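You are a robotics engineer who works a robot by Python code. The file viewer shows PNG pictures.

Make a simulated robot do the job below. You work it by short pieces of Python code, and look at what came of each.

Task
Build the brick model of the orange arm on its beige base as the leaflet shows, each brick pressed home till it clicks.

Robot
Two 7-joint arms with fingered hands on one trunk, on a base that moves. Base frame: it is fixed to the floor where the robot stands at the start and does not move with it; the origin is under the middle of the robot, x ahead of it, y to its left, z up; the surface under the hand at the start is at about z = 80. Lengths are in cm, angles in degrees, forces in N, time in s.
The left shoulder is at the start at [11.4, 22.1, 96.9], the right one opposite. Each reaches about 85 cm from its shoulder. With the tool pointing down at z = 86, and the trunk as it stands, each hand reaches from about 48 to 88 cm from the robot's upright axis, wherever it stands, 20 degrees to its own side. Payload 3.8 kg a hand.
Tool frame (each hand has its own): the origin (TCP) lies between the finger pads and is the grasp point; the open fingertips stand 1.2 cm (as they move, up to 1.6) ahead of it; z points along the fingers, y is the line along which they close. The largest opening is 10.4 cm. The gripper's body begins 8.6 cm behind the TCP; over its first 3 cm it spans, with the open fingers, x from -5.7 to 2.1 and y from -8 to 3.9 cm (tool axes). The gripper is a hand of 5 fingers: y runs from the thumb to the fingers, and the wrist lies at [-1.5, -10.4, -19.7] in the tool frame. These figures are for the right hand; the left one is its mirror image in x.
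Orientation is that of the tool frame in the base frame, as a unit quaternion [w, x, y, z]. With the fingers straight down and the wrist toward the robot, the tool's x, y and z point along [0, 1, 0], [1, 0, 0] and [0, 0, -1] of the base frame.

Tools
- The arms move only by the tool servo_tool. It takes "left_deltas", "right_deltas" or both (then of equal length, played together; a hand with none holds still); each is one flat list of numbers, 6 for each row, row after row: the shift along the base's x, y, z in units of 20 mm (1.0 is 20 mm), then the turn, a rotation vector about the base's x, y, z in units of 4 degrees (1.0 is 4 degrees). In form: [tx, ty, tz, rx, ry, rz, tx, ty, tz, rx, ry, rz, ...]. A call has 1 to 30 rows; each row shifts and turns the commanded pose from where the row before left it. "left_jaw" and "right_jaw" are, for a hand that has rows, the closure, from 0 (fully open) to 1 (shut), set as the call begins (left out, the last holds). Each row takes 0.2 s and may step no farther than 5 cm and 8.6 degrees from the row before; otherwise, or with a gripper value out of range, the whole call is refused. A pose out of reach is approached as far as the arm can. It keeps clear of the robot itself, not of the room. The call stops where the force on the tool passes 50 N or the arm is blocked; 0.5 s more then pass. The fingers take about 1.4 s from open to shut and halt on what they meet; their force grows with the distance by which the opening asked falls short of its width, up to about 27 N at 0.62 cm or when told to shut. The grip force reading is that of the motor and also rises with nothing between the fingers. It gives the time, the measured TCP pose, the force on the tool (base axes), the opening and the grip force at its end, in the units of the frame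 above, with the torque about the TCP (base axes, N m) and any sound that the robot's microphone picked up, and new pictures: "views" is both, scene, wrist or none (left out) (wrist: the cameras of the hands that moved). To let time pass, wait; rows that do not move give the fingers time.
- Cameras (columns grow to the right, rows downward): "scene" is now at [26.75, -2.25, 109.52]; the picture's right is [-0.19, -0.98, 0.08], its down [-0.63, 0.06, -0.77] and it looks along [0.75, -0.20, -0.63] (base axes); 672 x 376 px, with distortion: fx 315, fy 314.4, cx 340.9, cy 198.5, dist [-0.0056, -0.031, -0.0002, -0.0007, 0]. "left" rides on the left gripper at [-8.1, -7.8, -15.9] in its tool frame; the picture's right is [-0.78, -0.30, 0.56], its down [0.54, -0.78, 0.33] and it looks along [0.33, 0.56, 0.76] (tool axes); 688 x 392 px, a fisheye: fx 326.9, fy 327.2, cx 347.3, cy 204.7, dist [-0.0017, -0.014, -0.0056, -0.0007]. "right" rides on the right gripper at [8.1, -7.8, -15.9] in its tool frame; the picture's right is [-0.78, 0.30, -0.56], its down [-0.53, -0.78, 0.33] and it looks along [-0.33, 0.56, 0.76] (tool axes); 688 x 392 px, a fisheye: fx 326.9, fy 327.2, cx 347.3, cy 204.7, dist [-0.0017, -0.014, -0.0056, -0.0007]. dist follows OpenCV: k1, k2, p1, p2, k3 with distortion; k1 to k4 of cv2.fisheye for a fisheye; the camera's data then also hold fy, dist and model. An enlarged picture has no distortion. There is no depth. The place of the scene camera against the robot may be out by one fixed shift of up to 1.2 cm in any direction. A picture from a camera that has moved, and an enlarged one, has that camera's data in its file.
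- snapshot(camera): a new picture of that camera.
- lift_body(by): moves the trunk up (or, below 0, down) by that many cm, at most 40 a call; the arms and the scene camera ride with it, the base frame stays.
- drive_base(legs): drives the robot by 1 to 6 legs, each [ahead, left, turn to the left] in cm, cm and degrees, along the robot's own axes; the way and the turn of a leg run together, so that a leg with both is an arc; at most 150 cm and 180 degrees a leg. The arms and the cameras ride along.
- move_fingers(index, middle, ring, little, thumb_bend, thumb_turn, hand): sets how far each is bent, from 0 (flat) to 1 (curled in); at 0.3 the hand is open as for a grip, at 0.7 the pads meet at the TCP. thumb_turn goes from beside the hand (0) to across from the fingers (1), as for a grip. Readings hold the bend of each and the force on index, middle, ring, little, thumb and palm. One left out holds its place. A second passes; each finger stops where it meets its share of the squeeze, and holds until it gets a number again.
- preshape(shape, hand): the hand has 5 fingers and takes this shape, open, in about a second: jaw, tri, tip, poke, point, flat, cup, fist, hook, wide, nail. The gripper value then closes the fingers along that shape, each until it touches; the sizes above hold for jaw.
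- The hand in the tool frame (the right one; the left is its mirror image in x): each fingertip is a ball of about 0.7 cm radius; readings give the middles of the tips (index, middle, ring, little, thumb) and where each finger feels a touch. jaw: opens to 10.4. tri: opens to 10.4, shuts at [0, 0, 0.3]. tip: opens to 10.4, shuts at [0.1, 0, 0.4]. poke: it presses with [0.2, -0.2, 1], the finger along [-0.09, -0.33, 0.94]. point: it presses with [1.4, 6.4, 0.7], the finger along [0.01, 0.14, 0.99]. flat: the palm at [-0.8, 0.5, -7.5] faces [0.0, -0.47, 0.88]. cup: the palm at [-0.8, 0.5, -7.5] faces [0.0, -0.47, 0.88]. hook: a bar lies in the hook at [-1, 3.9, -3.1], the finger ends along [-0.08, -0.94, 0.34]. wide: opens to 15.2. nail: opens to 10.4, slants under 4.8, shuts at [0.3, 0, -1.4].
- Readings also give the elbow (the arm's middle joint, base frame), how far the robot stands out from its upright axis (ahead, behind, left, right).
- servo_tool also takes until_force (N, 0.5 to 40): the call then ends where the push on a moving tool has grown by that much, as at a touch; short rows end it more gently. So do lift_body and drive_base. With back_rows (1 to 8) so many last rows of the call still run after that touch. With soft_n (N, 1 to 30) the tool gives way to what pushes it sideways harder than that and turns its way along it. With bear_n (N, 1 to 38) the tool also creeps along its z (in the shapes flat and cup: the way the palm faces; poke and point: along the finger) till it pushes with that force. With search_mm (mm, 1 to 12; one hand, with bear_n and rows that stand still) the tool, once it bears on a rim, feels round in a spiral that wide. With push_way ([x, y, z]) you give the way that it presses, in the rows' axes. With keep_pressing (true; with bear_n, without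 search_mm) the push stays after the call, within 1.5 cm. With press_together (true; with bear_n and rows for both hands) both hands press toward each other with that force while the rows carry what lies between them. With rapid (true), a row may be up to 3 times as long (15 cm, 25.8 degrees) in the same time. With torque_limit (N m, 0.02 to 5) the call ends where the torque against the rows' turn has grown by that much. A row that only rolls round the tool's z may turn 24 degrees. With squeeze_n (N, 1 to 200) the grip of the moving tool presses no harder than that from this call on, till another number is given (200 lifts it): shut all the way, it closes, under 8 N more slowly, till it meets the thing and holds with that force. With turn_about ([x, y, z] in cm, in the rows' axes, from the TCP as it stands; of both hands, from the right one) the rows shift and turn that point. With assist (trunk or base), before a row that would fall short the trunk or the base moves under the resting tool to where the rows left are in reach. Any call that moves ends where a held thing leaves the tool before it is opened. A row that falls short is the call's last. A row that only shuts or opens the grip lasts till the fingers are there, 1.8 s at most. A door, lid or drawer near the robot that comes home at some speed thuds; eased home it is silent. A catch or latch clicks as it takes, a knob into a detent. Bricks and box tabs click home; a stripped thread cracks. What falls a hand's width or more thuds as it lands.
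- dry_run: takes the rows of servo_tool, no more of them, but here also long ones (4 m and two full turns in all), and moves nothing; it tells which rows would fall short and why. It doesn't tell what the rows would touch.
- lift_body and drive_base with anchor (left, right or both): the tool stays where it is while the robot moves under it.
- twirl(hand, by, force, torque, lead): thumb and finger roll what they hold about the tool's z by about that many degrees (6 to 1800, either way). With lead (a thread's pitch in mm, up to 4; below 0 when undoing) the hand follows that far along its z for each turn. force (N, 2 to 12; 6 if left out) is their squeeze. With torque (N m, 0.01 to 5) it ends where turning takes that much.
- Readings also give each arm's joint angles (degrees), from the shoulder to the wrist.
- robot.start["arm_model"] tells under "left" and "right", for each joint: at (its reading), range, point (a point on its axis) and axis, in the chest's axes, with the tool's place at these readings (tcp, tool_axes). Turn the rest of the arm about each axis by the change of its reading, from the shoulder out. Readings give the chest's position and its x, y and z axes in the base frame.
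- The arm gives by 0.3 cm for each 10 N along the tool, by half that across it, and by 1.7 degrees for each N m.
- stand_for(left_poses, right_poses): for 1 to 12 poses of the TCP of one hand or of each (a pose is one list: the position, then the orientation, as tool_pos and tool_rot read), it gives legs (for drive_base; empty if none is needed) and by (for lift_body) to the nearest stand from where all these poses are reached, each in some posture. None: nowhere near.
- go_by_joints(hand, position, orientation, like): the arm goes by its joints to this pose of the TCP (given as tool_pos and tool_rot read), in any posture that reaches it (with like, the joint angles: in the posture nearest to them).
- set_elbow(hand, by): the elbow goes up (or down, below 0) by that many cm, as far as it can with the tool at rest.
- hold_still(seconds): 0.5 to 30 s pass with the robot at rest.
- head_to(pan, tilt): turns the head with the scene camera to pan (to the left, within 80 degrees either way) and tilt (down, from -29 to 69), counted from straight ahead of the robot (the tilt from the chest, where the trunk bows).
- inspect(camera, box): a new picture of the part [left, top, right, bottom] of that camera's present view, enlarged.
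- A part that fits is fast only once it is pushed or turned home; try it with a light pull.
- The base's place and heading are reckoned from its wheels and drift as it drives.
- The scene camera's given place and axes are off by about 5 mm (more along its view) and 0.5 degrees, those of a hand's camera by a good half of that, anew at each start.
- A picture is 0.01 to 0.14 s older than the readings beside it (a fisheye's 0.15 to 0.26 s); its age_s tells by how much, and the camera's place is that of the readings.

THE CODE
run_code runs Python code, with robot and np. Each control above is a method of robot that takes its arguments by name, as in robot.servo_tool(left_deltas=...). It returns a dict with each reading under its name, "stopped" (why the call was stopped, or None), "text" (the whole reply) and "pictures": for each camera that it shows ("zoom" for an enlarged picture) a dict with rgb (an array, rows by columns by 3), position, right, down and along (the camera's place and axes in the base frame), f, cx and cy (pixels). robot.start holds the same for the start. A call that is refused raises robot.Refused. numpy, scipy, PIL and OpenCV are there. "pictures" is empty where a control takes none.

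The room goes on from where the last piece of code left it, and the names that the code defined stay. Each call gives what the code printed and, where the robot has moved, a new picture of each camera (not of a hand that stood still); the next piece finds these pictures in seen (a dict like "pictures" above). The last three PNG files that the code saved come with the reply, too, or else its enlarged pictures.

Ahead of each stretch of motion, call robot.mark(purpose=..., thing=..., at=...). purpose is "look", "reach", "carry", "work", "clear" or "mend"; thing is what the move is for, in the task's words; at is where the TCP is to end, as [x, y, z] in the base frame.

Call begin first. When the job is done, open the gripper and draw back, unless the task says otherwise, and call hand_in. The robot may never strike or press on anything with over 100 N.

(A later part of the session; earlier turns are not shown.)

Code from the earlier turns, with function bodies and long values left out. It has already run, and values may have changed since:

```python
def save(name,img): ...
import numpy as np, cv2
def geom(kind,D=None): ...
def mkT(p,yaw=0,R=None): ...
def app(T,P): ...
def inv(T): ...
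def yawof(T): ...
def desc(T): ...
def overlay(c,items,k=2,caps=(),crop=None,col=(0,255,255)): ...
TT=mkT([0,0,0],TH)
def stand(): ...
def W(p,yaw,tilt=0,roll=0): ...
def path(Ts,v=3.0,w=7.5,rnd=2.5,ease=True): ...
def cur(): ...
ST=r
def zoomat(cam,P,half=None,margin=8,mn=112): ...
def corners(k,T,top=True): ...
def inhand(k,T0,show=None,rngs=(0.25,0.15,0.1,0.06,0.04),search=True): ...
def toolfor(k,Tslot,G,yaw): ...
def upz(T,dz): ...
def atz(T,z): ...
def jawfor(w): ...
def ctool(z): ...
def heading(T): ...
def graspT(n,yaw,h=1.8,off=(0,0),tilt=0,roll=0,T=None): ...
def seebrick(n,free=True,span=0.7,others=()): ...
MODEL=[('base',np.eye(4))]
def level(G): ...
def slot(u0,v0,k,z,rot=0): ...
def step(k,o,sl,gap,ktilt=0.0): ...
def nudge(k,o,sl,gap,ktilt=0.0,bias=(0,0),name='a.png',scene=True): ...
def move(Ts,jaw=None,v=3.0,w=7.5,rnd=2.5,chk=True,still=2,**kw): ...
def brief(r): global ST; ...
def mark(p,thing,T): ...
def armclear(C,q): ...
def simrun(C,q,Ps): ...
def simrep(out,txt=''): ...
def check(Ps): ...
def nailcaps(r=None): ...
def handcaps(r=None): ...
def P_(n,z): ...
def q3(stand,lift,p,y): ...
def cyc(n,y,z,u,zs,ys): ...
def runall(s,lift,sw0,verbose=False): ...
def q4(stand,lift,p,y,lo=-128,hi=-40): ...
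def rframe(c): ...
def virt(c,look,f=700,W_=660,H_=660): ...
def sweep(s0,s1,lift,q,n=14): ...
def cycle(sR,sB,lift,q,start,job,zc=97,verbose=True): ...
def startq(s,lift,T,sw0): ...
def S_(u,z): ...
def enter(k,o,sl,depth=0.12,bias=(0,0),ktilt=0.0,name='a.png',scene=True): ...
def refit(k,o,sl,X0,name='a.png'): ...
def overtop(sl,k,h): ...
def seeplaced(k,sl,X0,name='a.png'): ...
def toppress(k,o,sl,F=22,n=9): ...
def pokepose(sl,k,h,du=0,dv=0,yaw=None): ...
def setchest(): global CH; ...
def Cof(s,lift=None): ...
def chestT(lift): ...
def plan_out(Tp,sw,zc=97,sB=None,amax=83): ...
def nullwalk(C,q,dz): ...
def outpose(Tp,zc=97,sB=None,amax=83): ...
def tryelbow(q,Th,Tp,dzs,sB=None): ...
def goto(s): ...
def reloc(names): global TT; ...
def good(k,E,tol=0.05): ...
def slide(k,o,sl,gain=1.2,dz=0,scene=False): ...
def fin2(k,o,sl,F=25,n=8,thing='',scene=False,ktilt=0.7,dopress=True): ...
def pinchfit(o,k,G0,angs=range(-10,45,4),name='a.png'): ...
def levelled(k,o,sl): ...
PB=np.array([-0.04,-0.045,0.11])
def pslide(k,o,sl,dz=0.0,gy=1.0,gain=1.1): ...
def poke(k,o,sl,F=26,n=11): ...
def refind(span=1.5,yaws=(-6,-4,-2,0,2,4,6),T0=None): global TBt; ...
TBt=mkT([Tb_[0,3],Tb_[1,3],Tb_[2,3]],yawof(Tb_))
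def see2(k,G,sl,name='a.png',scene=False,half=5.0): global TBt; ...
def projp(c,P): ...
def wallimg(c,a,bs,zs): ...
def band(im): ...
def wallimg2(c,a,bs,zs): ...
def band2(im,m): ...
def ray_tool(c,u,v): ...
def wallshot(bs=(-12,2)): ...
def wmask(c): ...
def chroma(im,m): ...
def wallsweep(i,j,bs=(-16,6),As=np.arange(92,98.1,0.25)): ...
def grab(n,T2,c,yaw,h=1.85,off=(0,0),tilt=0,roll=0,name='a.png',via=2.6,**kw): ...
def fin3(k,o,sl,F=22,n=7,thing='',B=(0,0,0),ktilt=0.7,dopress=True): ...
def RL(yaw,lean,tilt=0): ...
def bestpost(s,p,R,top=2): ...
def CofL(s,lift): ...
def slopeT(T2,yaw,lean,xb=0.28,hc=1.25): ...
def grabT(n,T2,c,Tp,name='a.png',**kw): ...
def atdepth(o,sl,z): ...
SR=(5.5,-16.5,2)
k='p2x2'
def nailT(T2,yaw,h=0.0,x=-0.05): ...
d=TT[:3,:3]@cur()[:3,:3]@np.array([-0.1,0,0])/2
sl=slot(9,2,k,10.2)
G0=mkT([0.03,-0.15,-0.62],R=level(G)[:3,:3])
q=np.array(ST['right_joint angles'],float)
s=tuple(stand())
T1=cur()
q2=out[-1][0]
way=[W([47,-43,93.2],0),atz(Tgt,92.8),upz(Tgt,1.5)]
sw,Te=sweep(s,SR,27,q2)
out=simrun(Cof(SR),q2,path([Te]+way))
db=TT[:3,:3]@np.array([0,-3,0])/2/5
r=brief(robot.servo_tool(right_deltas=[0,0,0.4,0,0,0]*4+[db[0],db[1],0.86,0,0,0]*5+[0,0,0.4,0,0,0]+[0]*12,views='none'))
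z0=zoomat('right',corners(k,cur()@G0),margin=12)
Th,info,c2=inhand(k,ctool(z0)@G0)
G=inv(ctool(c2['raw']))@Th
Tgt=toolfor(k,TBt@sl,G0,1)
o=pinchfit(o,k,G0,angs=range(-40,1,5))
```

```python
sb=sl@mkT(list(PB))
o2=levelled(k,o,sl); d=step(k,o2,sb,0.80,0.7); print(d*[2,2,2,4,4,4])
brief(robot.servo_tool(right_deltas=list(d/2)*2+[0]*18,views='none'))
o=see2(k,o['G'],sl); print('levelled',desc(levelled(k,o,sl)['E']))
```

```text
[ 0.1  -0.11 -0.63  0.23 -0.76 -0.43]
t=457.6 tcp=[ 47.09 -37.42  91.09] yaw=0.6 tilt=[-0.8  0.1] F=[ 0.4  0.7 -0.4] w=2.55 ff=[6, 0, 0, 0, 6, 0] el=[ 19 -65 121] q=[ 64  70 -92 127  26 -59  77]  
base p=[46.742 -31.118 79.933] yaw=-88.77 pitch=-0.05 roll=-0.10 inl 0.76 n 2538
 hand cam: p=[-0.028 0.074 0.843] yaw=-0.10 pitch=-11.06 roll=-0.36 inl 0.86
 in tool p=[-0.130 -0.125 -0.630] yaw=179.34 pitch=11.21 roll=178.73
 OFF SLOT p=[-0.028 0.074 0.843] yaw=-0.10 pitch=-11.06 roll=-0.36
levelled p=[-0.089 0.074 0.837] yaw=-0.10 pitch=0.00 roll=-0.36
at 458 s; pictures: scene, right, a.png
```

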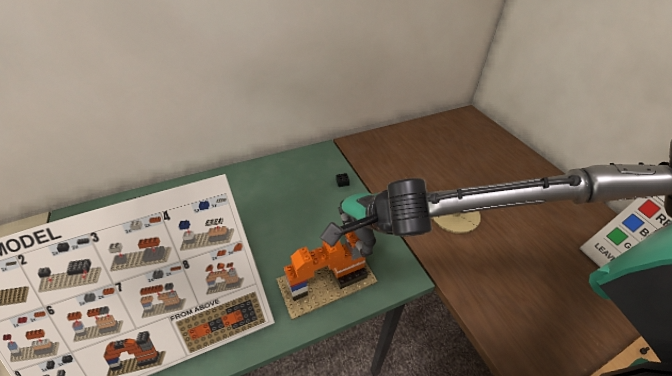

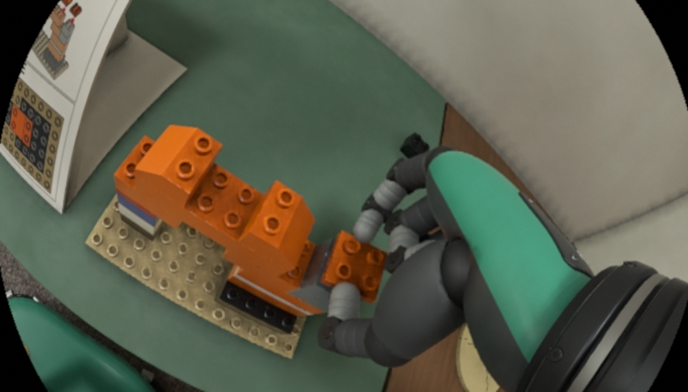

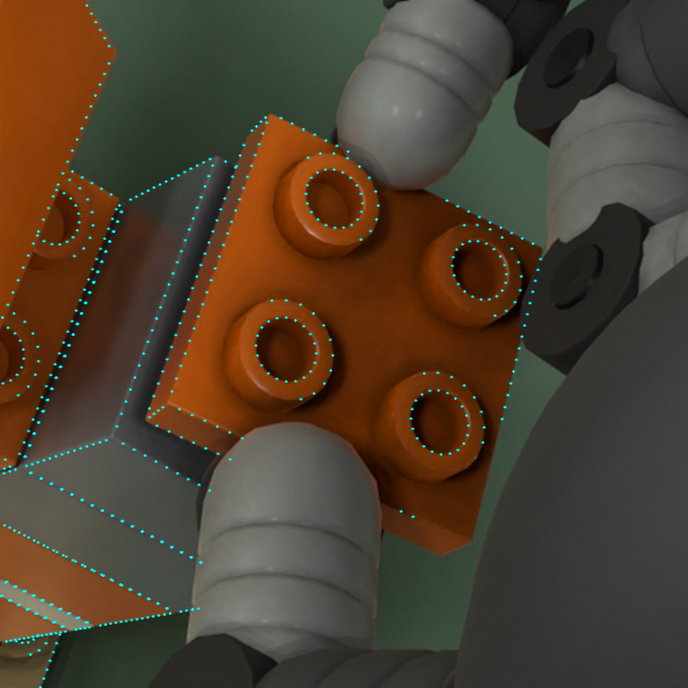

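```python
o2=levelled(k,o,sl); d=step(k,o2,sl@mkT([-0.025,-0.03,0.08]),0.2,0.0); print(d*[2,2,2,4,4,4])
a=d*[1,1,0,1,1,1]; b=d*[0,0,1,0,0,0]
r=brief(robot.servo_tool(right_deltas=list(a)+list(b/2)*2+[0]*18,views='none')); print(r.get('right_touch'))
o=see2(k,inv(o2['Tn'])@o2['Th'],sl,name=None); o=refit(k,o,sl,atz(o['X'],sl[2,3]+0.15))
```

```text
[-0.08 -0.09 -0.56  0.   -0.    0.1 ]
t=458.9 tcp=[ 47.07 -37.51  90.7 ] yaw=0.6 tilt=[-1.  0.] F=[ 0.4 -0.2  4.2] w=2.55 ff=[7, 0, 0, 0, 8, 0] el=[ 19 -65 121] q=[ 63  70 -92 127  25 -59  77]  
[[-0.01, 1.55, -0.86], None, None, None, [-0.01, -1.63, -0.87]]
base p=[46.813 -31.210 80.004] yaw=-88.72 pitch=-0.09 roll=-0.12 inl 0.73 n 2588
 hand cam: p=[-0.079 -0.073 0.483] yaw=-0.47 pitch=-0.91 roll=-0.49 inl 0.82
 in tool p=[-0.053 -0.150 -0.639] yaw=179.82 pitch=1.10 roll=178.49
 OFF SLOT p=[-0.079 -0.073 0.483] yaw=-0.47 pitch=-0.91 roll=-0.49
inl 0.84 OFF SLOT p=[-0.080 -0.074 0.484] yaw=-0.47 pitch=-0.90 roll=-0.48 
 in tool p=[-0.052 -0.151 -0.641] yaw=179.82 pitch=1.09 roll=178.49
at 459 s; pictures: scene, right, a.png
```

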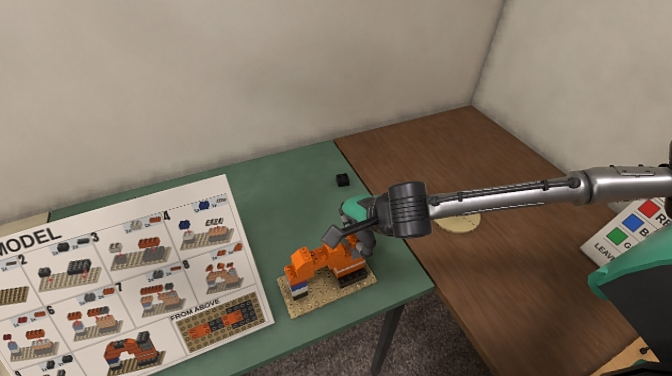

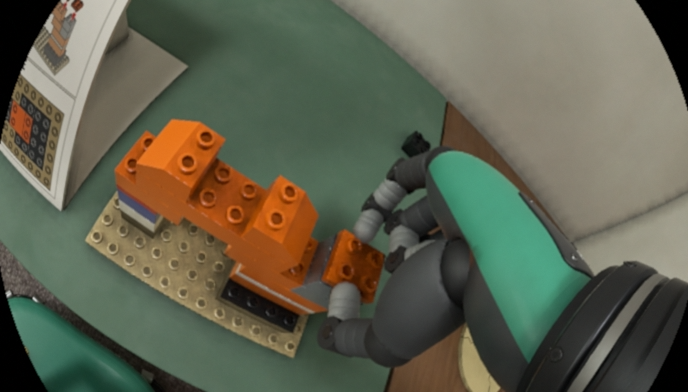

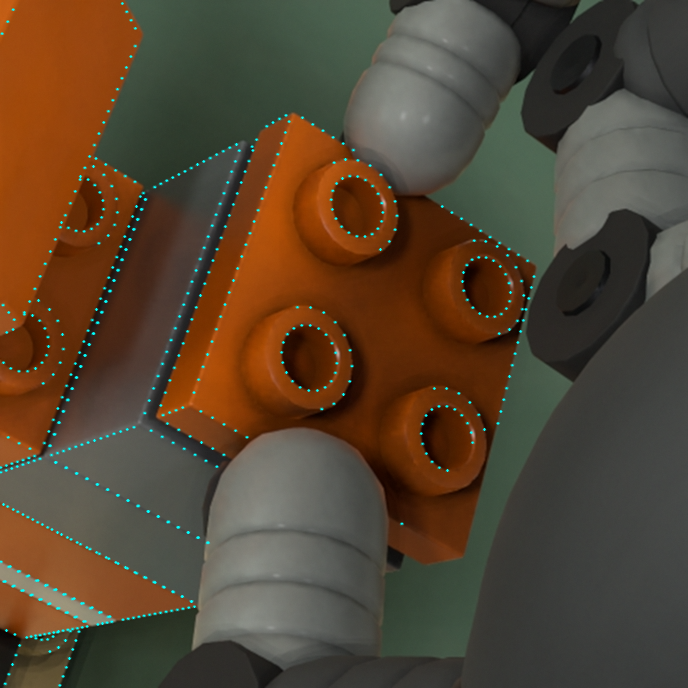

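```python
X0=o['X']
mark('work','orange 2x2 plate',pokepose(sl,k,0.0))
r=brief(robot.servo_tool(right_deltas=[0,0,0.06,0,0,0]+[0]*12,right_jaw=jawfor(4.4),squeeze_n=200,views='none'))
Tk=pokepose(sl,k,2.4); print(desc(Tk))
move([upz(cur(),2.0),Tk],v=2.0,chk=False,still=0)
brief(robot.preshape(shape='poke',hand='right'))
r=brief(robot.servo_tool(right_deltas=[0]*18,views='none')); print(r['right_fingertips'])
o=seeplaced(k,sl,X0)
```

```text
t=460.0 tcp=[ 47.08 -37.52  90.66] yaw=0.6 tilt=[-0.6  0.2] F=[ 0.8 -0.5 -0.2] w=4.36 ff=[0, 0, 0, 0, 0, 0] el=[ 19 -65 121] q=[ 63  70 -92 127  26 -59  77]  
p=[47.161 -37.804 94.804] yaw=91.28 pitch=0.00 roll=180.00
t=462.0 tcp=[ 47.11 -37.84  94.68] yaw=1.0 tilt=[-0.5 -0.2] F=[-0.5 -0.3  0. ] w=4.44 ff=[0, 0, 0, 0, 0, 0] el=[ 19 -66 122] q=[ 67  73 -89 131  33 -62  72]  
t=463.6 tcp=[ 47.09 -37.84  94.64] yaw=1.0 tilt=[-0.5 -0.2] F=[ 0.5  0.1 -0.2] w=0.00 ff=[0, 0, 0, 0, 0, 0] el=[ 19 -66 122] q=[ 67  73 -89 131  33 -62  72]  
t=464.4 tcp=[ 47.11 -37.84  94.63] yaw=1.1 tilt=[-0.4 -0.3] F=[ 0.1  0.1 -0.5] w=0.00 ff=[0, 0, 0, 0, 0, 0] el=[ 19 -66 122] q=[ 67  73 -89 131  33 -62  72]  
[[0.38, -0.14, 0.31], [-0.93, -0.41, -4.71], [-2.53, -0.66, -5.65], [-3.65, -0.83, -6.23], [0.6, -0.41, -4.08]]
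base p=[46.837 -31.197 80.067] yaw=-88.73 pitch=-0.04 roll=-0.12 inl 0.76 n 3057
 hand cam: p=[-0.067 -0.057 0.484] yaw=-0.55 pitch=-0.80 roll=-0.24 inl 0.90
 in tool p=[0.335 -0.256 3.396] yaw=-179.65 pitch=0.52 roll=179.13
 OFF SLOT p=[-0.067 -0.057 0.484] yaw=-0.55 pitch=-0.80 roll=-0.24
inl 0.9 OFF SLOT p=[-0.067 -0.056 0.485] yaw=-0.54 pitch=-0.79 roll=-0.22 
 in tool p=[0.335 -0.256 3.396] yaw=-179.65 pitch=0.51 roll=179.15
at 464 s; pictures: scene, right, a.png
```

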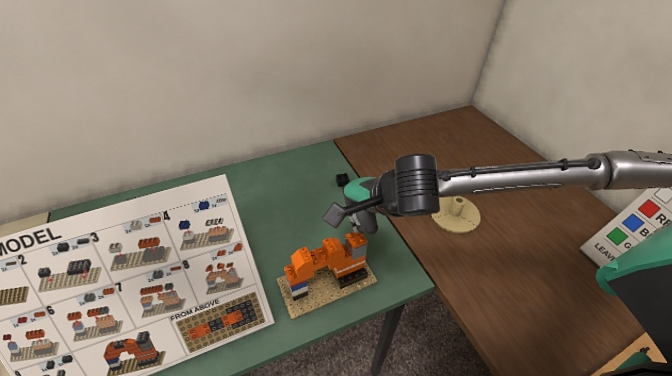

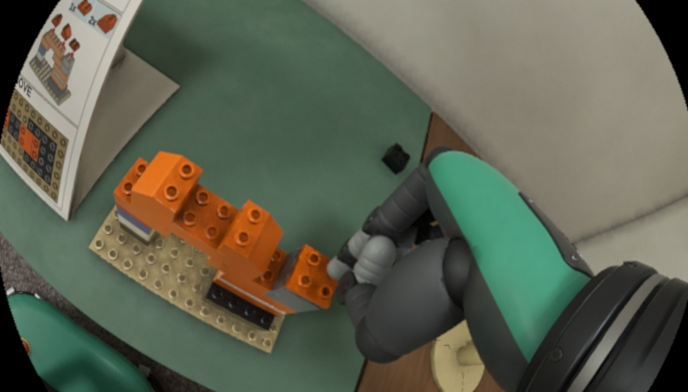

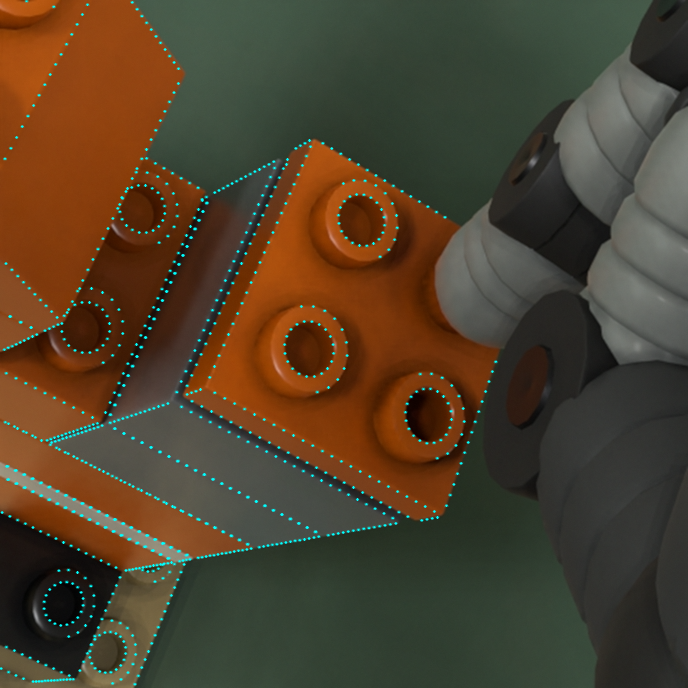

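```python
def poke(k,o,sl,F=22,n=9,tip=(0.33,-0.2,1.0)):
    Tn=o['Tn']; top=app(o['Tm']@sl,[0,0,geom(k)['H']+0.35+0.45]); d=(top-app(Tn,list(tip))); print('shift',np.round(d,2))
    d=TT[:3,:3]@d/2
    r=brief(robot.servo_tool(right_deltas=[d[0]*.7,d[1]*.7,d[2]*.35,0,0,0, d[0]*.3,d[1]*.3,d[2]*.35,0,0,0, 0,0,d[2]*.3,0,0,0],views='none'))
    r=brief(robot.servo_tool(right_deltas=[0]*6*n,bear_n=F,push_way=[0,0,-1],views='none')); print(r['right_fingertips'][0],r.get('right_touch'))
    return r
r=poke(k,o,sl); print('click' in r['text'])
o=seeplaced(k,sl,sl)
```

```text
shift [ 0.03 -0.07 -1.49]
t=465.5 tcp=[ 47.22 -37.77  93.32] yaw=1.1 tilt=[-0.4 -0.3] F=[ 0.2 -0.6  0.7] w=0.00 ff=[0, 0, 0, 0, 0, 0] el=[ 19 -66 122] q=[ 65  72 -90 129  30 -61  74]  
t=467.5 tcp=[ 47.36 -37.75  92.42] yaw=1.6 tilt=[-1.1 -0. ] F=[-1.3 -3.3 22.5] w=0.00 ff=[24, 0, 0, 0, 0, 0] el=[ 19 -66 122] q=[ 64  72 -90 128  28 -59  74]  ['heard: click']
[0.36, -0.27, 0.19] [[0.47, 0.21, 0.87], None, None, None, None]
True
base p=[46.843 -31.068 80.000] yaw=-88.71 pitch=-0.06 roll=-0.07 inl 0.75 n 2844
 hand cam: p=[-0.035 -0.032 0.092] yaw=-0.64 pitch=-0.25 roll=-0.50 inl 0.68
 in tool p=[0.279 -0.421 1.538] yaw=-179.14 pitch=0.35 roll=178.15
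 OFF SLOT p=[-0.035 -0.032 0.092] yaw=-0.64 pitch=-0.25 roll=-0.50
inl 0.69 OFF SLOT p=[-0.035 -0.031 0.090] yaw=-0.63 pitch=-0.22 roll=-0.50 
 in tool p=[0.279 -0.420 1.540] yaw=-179.15 pitch=0.32 roll=178.15
at 468 s; pictures: scene, right, a.png
```

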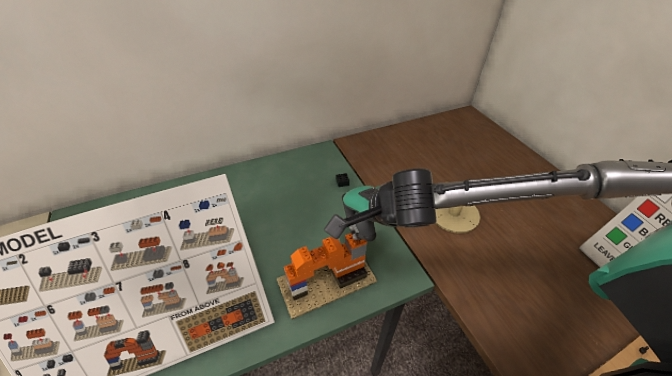

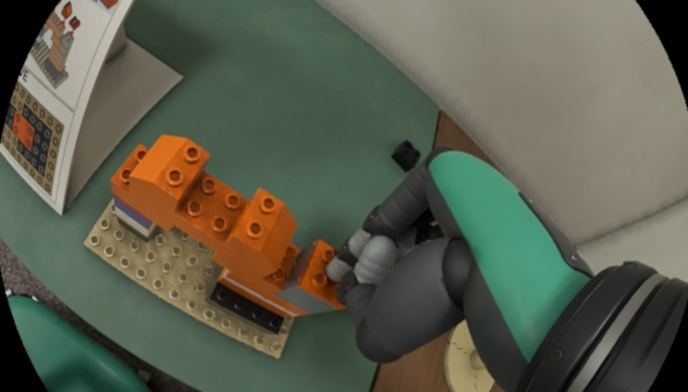

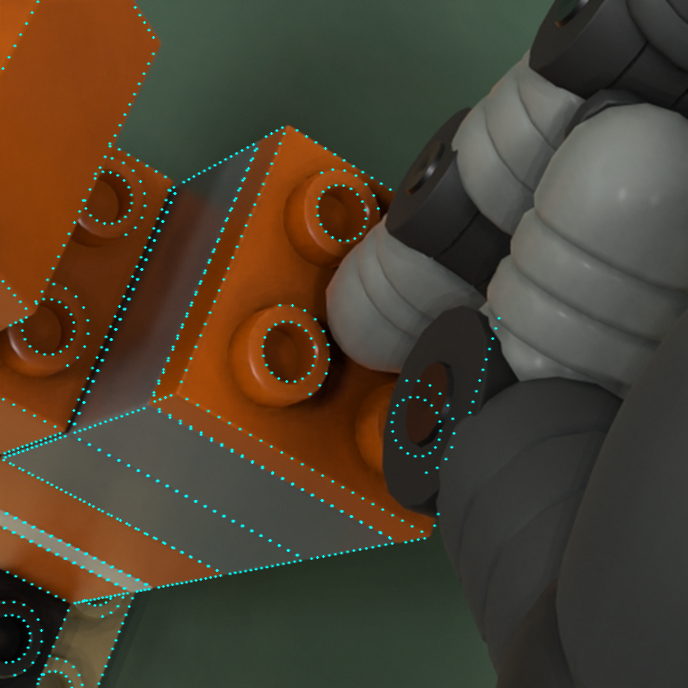

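```python
MODEL.append((k,sl))
mark('clear','orange 2x2 plate',upz(cur(),1.2))
r=brief(robot.servo_tool(right_deltas=[0,0,0.25,0,0,0]*2+[0,0,0.2,0,0,0]*2+[0]*12,views='none')); print(r['right_fingertips'][0],r['right_finger forces'],r.get('right_touch'))
Tb_,info=refind(span=0.6,yaws=(-2,0,2))
z=robot.inspect(camera='scene',box=[260,210,400,330])['pictures']['zoom']; save('b.png',z['rgb'])
```

```text
t=468.9 tcp=[ 47.21 -37.71  93.19] yaw=1.6 tilt=[-0.5 -0.2] F=[0.3 0.3 0.3] w=0.00 ff=[0, 0, 0, 0, 0, 0] el=[ 19 -65 122] q=[ 64  73 -89 129  30 -60  73]  
[0.21, 0.22, 0.41] [0.1, 0.0, 0.0, 0.1, 0.0, 0.1] None
0.4019344970203017 0.77 p=[47.118 -31.523 80.291] yaw=-85.80 pitch=-0.01 roll=-0.10
at 469 s; pictures: scene, right, a.png, b.png
```

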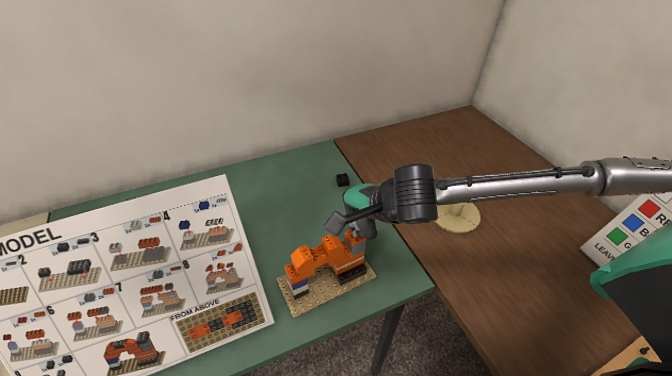

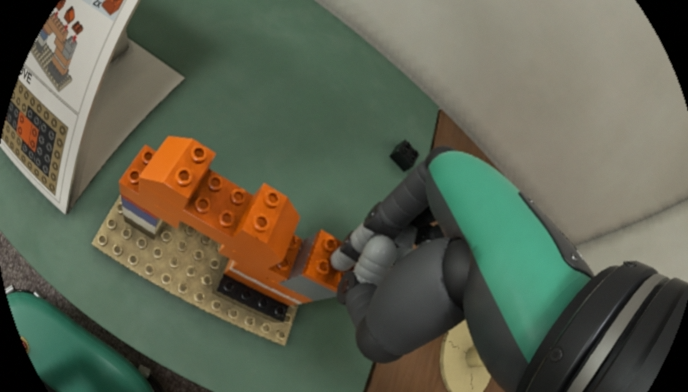

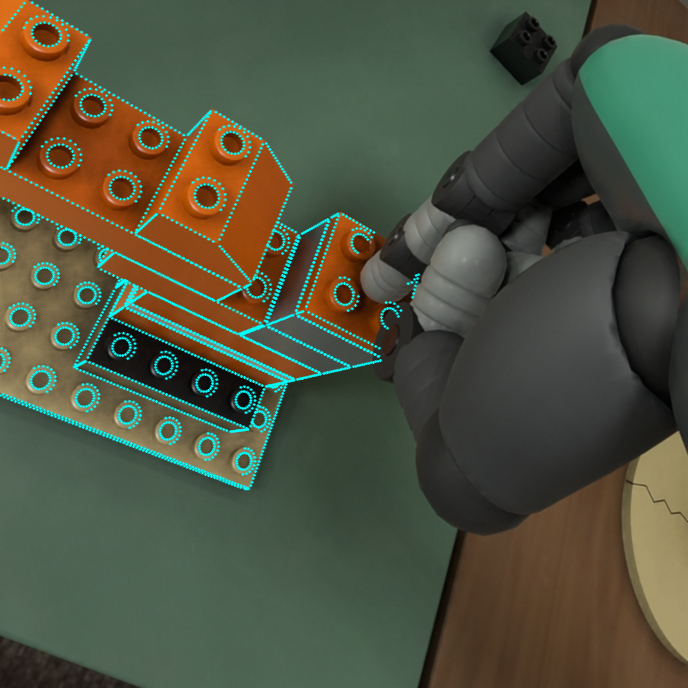

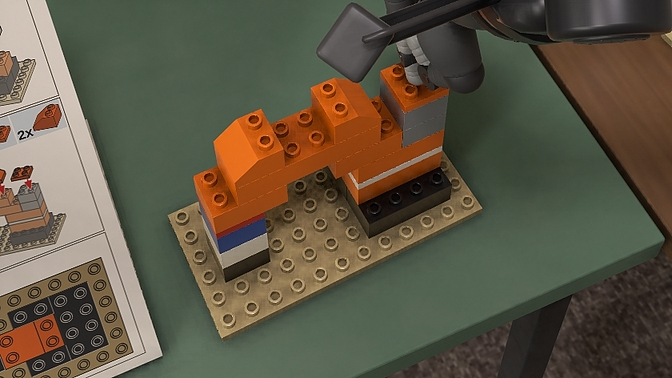

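```python
TBt=mkT([Tb_[0,3]+0.15,Tb_[1,3]+0.15,79.97],yawof(Tb_))
n='k22B'; k='2x2'; Tp=graspT(n,-10,1.85)
way=[upz(cur(),1.8),W([58,-42,94.5],-4),atz(Tp,89.5)]
ok=check(path([cur()]+way+[Tp])); print(ok)
```

```text
rows 15 hand-leaflet 13.2 hand-wall 14.4 | ok | err 0.01 arm-leaflet 21.7 lowest 97 body 7.1 joint margin 15 (j4) dq 11 end q=[ 65  26 -84  34  59 -33  36] el=[ 33 -48 115]
True
at 469 s; pictures: scene
```

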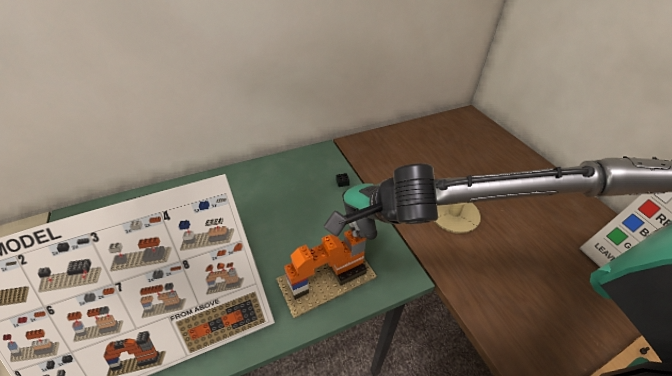

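```python
mark('reach','black 2x2 brick',Tp)
move([upz(cur(),2.0),W([58,-42,94.5],-4),atz(Tp,89.5)],rnd=1.2,still=0)
brief(robot.preshape(shape='tri',hand='right'))
move([upz(Tp,3.5)],jaw=jawfor(5.2),v=1.6,still=4)
T2,c=seebrick(n,span=1.0)
save('a.png',overlay(c,[(k,T2)],k=1))
```

```text
rows 12 hand-leaflet 13.2 hand-wall 14.4 | ok | err 0.00 arm-leaflet 21.7 lowest 104 body 8.4 joint margin 14 (j4) dq 11 end q=[ 71  36 -84  53  56 -44  42] el=[ 32 -53 118]
t=471.8 tcp=[ 73.27 -46.43  89.51] yaw=-10.3 tilt=[ 0.3 -0.2] F=[ 0.4 -0.3  0.6] w=0.00 ff=[0, 0, 0, 0, 0, 0] el=[ 32 -53 118] q=[ 71  36 -84  53  56 -44  42]  
t=472.7 tcp=[ 73.25 -46.43  89.49] yaw=-10.3 tilt=[ 0.2 -0.2] F=[-0.5 -0.3 -0.9] w=9.60 ff=[0, 0, 0, 0, 0, 0] el=[ 32 -53 118] q=[ 71  36 -84  53  56 -44  42]  
rows 7 hand-leaflet 16.9 hand-wall 14.4 | ok | err 0.02 arm-leaflet 23.2 lowest 100 body 7.8 joint margin 43 (j4) dq 3 end q=[ 68  31 -84  45  56 -39  40] el=[ 32 -51 117]
t=476.0 tcp=[ 73.24 -46.23  85.35] yaw=-10.3 tilt=[ 0.2 -0.2] F=[0.7 0.  0.3] w=5.28 ff=[0, 0, 0, 0, 0, 0] el=[ 32 -51 117] q=[ 68  32 -84  45  55 -39  40]  
k22B seen: score 0.47 p=[73.370 -46.853 79.942] yaw=-10.30 pitch=0.00 roll=0.00 inl 0.76 n 308 | from map [ 0.05 -0.54 -0.03] -0.2 | in tool [-0.41  0.29  5.34]
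at 476 s; pictures: scene, right, a.png
```

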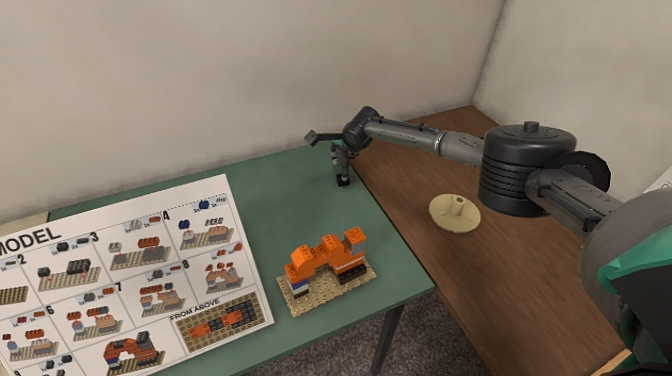

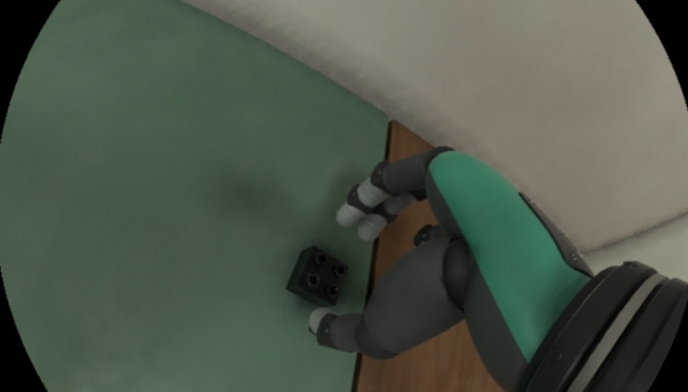

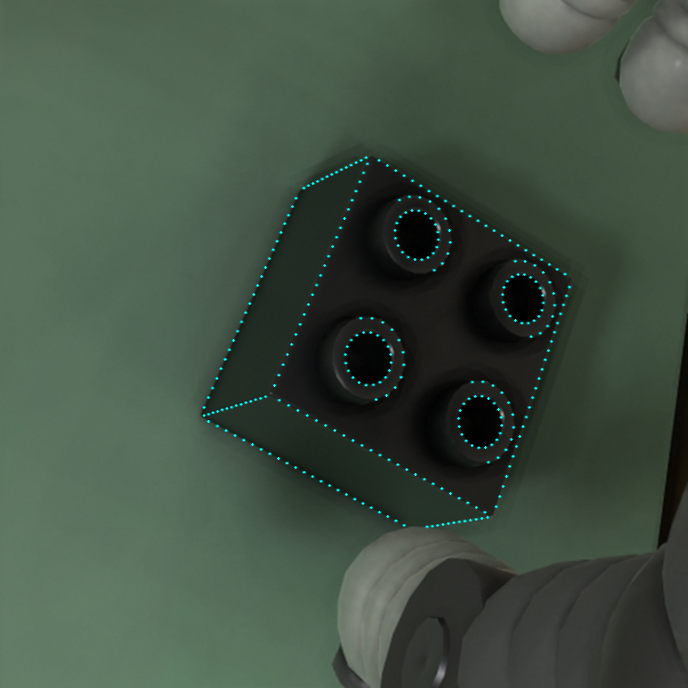

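```python
G=grab(n,T2,c,yawof(T2),h=1.88,off=(-0.03,0),squeeze_n=200)
sl=slot(4,2,k,10.2)
Tgt=toolfor(k,TBt@sl,level(G),4); print(desc(Tgt),heading(Tgt)); mark('carry','black 2x2 brick',Tgt)
T1=cur(); move([upz(T1,4),W([60,-37,95.5],0),W([52,-31,96.4],3),upz(Tgt,3.6),upz(Tgt,2.9)],rnd=1.5,still=3)
o=see2(k,G,sl)
```

```text
t=477.2 tcp=[ 73.47 -46.83  81.79] yaw=-10.3 tilt=[0.1 0.3] F=[0.3 0.  1.2] w=5.28 ff=[0, 0, 0, 0, 0, 0] el=[ 33 -48 115] q=[ 65  26 -82  33  59 -34  33]  
t=478.7 tcp=[ 73.49 -46.87  81.75] yaw=-10.3 tilt=[0.1 0.3] F=[-0.8 -0.1 -0.3] w=2.65 ff=[10, 8, 0, 0, 18, 0] el=[ 33 -48 115] q=[ 65  26 -82  33  59 -34  33]  
held inl 0.72 | in tool p=[-0.045 -0.422 1.931] yaw=87.43 pitch=-0.35 roll=-179.91 [[0.84, 1.35, 0.43], [-0.91, 1.4, 0.27], None, None, [-0.06, -1.77, 0.37]]
p=[47.571 -29.721 92.711] yaw=91.63 pitch=0.00 roll=180.00 1.6283629480383355
rows 14 hand-leaflet 9.3 hand-wall 14.2 | ok | err 0.01 arm-leaflet 18.1 lowest 97 body 6.9 joint margin 16 (j4) dq 13 end q=[ 67  58 -87 128  32 -74  78] el=[ 25 -62 120]
t=482.5 tcp=[ 47.56 -29.77  95.57] yaw=2.0 tilt=[-0.3  0. ] F=[-0.7  0.8 -0.7] w=2.11 ff=[14, 12, 0, 0, 26, 0] el=[ 25 -62 120] q=[ 68  58 -87 129  32 -74  78]  
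base p=[47.623 -31.339 80.034] yaw=-85.87 pitch=-0.05 roll=0.00 inl 0.85 n 3832
 hand cam: p=[-0.019 -0.001 3.076] yaw=-0.26 pitch=-0.38 roll=-0.32 inl 0.83
 in tool p=[-0.044 -0.260 1.840] yaw=88.00 pitch=-0.65 roll=179.61
 OFF SLOT p=[-0.019 -0.001 3.076] yaw=-0.26 pitch=-0.38 roll=-0.32
at 483 s; pictures: scene, right, a.png
```

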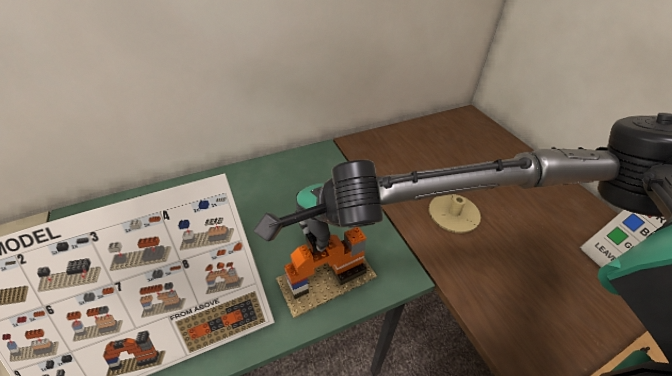

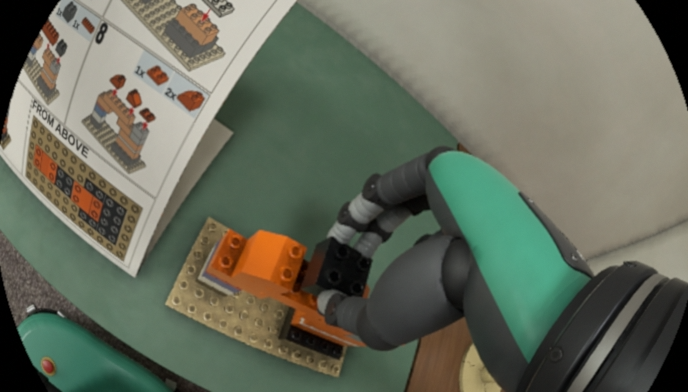

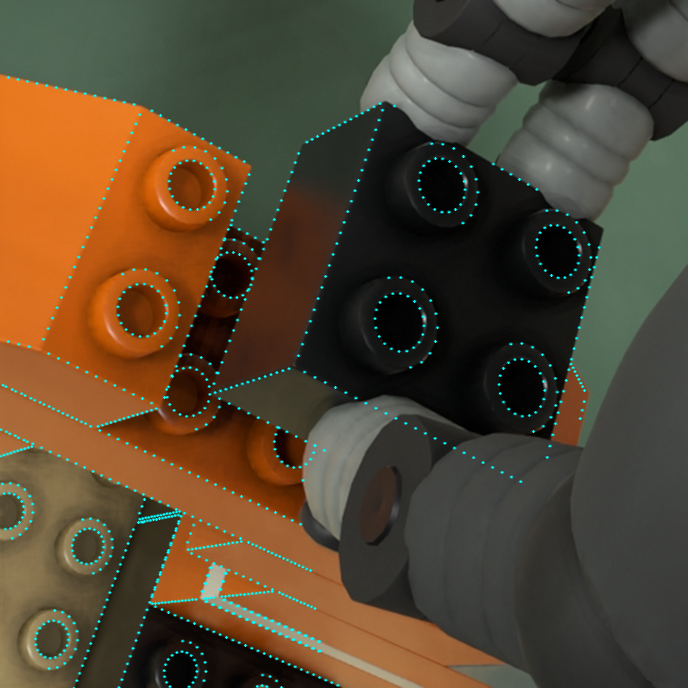

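```python
o=nudge(k,o,sl,2.15,ktilt=0.5,scene=True)
```

```text
t=483.6 tcp=[ 47.64 -29.65  94.69] yaw=2.0 tilt=[-0.3  0. ] F=[ 0.3 -0.6  0.6] w=2.11 ff=[14, 12, 0, 0, 26, 0] el=[ 25 -62 120] q=[ 67  58 -89 128  31 -72  79]  
base p=[47.415 -31.311 79.936] yaw=-85.75 pitch=-0.00 roll=-0.06 inl 0.84 n 3571
 hand cam: p=[-0.004 0.037 2.035] yaw=-0.25 pitch=-0.45 roll=-0.36 inl 0.87
 scene: model inl 0.90 n 3990 s 0.53 off [ 0.06  0.09 -0.  ], brick points 123 both inl 0.90
 in tool p=[-0.052 -0.258 1.843] yaw=88.04 pitch=-0.71 roll=179.50
 OFF SLOT p=[0.002 0.040 2.027] yaw=-0.27 pitch=-0.50 roll=-0.38
at 484 s; pictures: scene, right, a.png
```

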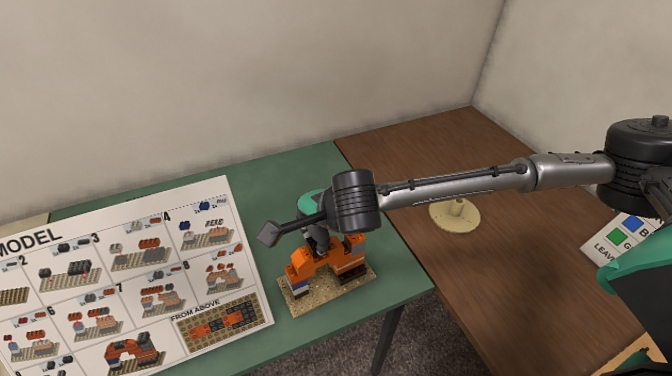

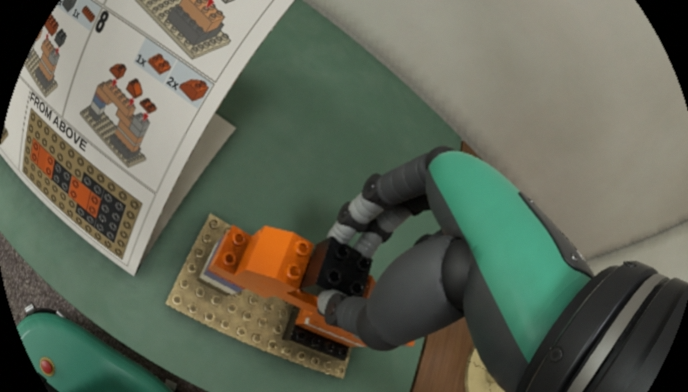

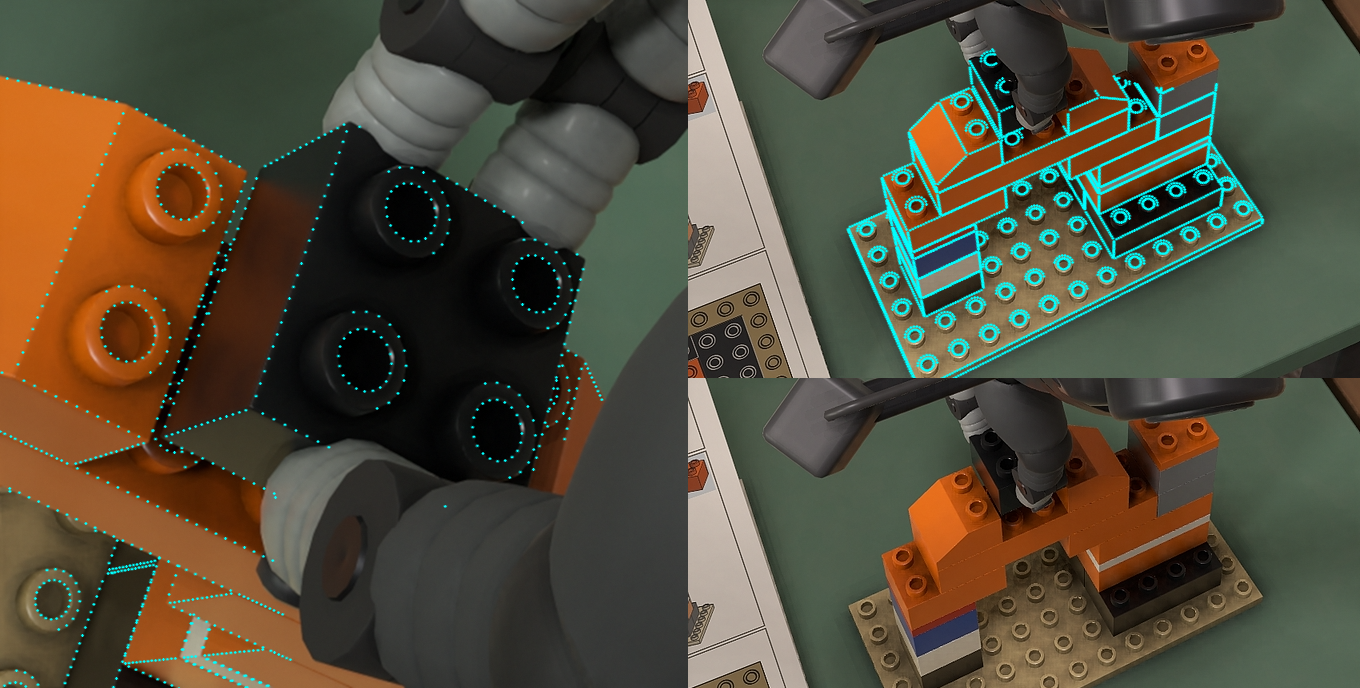

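```python
d=step(k,o,sl,0.6,0.0)*[1,1,1,0,0,0]; print(d*2)
r=brief(robot.servo_tool(right_deltas=list(d/4)*4+[0]*18,until_force=5,views='none'))
o=see2(k,o['G'],sl,scene=True)
```

```text
[-0.04 -0.01 -1.43  0.    0.    0.  ]
t=485.2 tcp=[ 47.56 -29.74  93.37] yaw=2.0 tilt=[-0.3  0. ] F=[0.6 0.3 0.2] w=2.11 ff=[14, 12, 0, 0, 26, 0] el=[ 25 -62 119] q=[ 66  57 -89 126  28 -71  79]  
base p=[47.331 -31.287 79.974] yaw=-85.81 pitch=-0.05 roll=-0.10 inl 0.84 n 3504
 hand cam: p=[0.021 0.007 0.620] yaw=-0.43 pitch=-0.35 roll=-0.27 inl 0.81
 scene: model inl 0.91 n 3714 s 0.59 off [-0.06  0.05  0.04], brick points 93 both inl 0.79
 in tool p=[-0.041 -0.251 1.853] yaw=88.19 pitch=-0.66 roll=179.68
 OFF SLOT p=[0.020 0.006 0.617] yaw=-0.47 pitch=-0.30 roll=-0.33
at 485 s; pictures: scene, right, a.png
```

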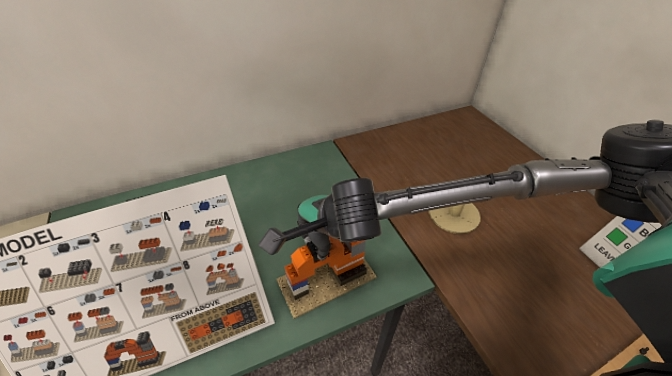

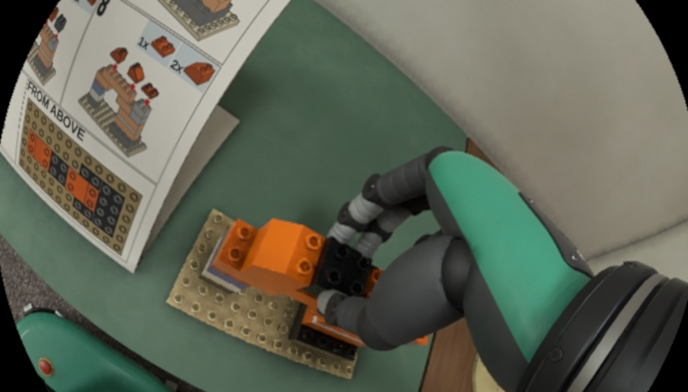

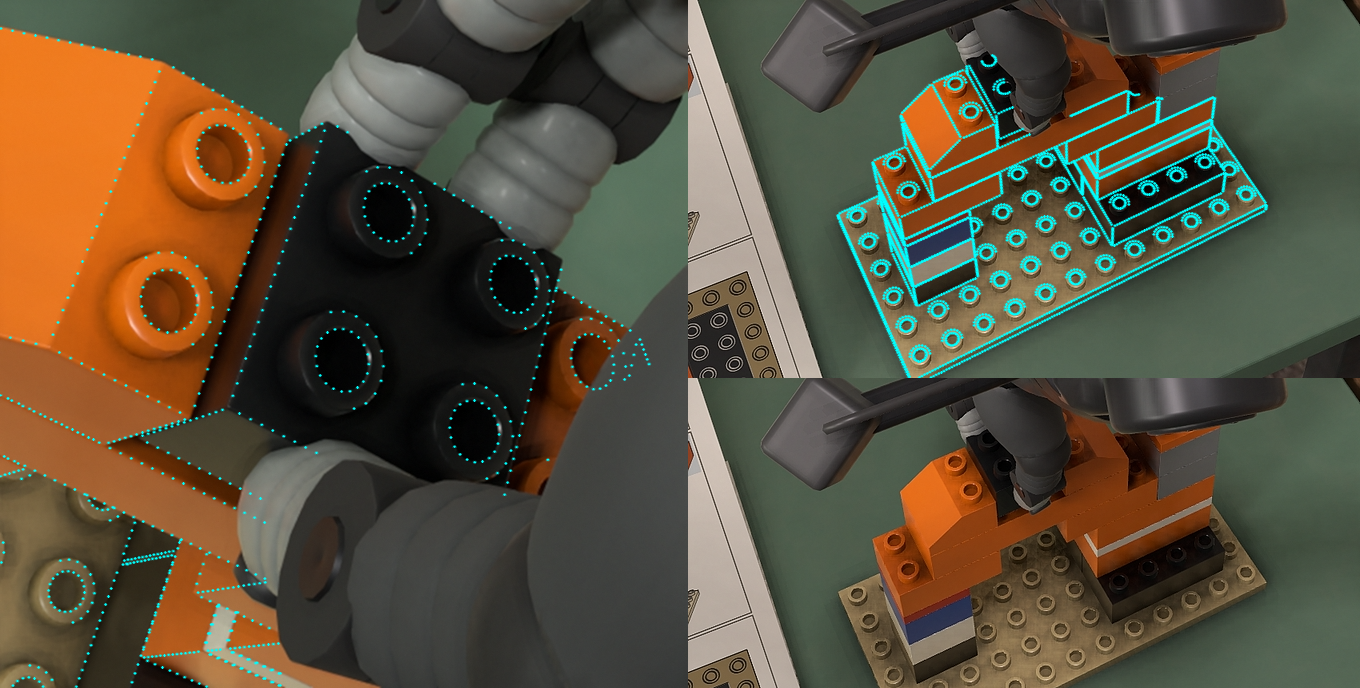

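```python
o=fin3(k,o,sl,21,7,'black 2x2 brick')
```

```text
t=486.6 tcp=[ 47.5  -29.58  92.95] yaw=2.5 tilt=[-0.3  0. ] F=[-0.6  0.5  2.4] w=2.17 ff=[15, 12, 0, 0, 27, 0] el=[ 25 -62 119] q=[ 65  57 -90 126  28 -71  79]  
base p=[47.491 -31.191 79.876] yaw=-85.73 pitch=0.04 roll=-0.02 inl 0.83 n 3415
 hand cam: p=[-0.031 -0.026 0.381] yaw=0.10 pitch=-0.54 roll=-0.26 inl 0.71
 in tool p=[-0.038 -0.275 1.796] yaw=88.13 pitch=-0.65 roll=179.41
 OFF SLOT p=[-0.031 -0.026 0.381] yaw=0.10 pitch=-0.54 roll=-0.26
t=488.1 tcp=[ 47.63 -29.68  92.57] yaw=2.2 tilt=[-0.7  0.1] F=[-2.2 -4.9 20.6] w=2.10 ff=[15, 13, 0, 0, 30, 0] el=[ 25 -61 119] q=[ 64  57 -90 125  27 -70  79]  ['heard: click']
base p=[47.517 -31.342 79.997] yaw=-85.75 pitch=-0.10 roll=-0.10 inl 0.82 n 3345
 hand cam: p=[0.022 -0.059 0.093] yaw=-0.79 pitch=-2.34 roll=-0.59 inl 0.50
 in tool p=[-0.025 -0.402 1.624] yaw=88.80 pitch=-1.39 roll=177.50
 OFF SLOT p=[0.022 -0.059 0.093] yaw=-0.79 pitch=-2.34 roll=-0.59
click True
at 488 s; pictures: scene, right, a.png
```

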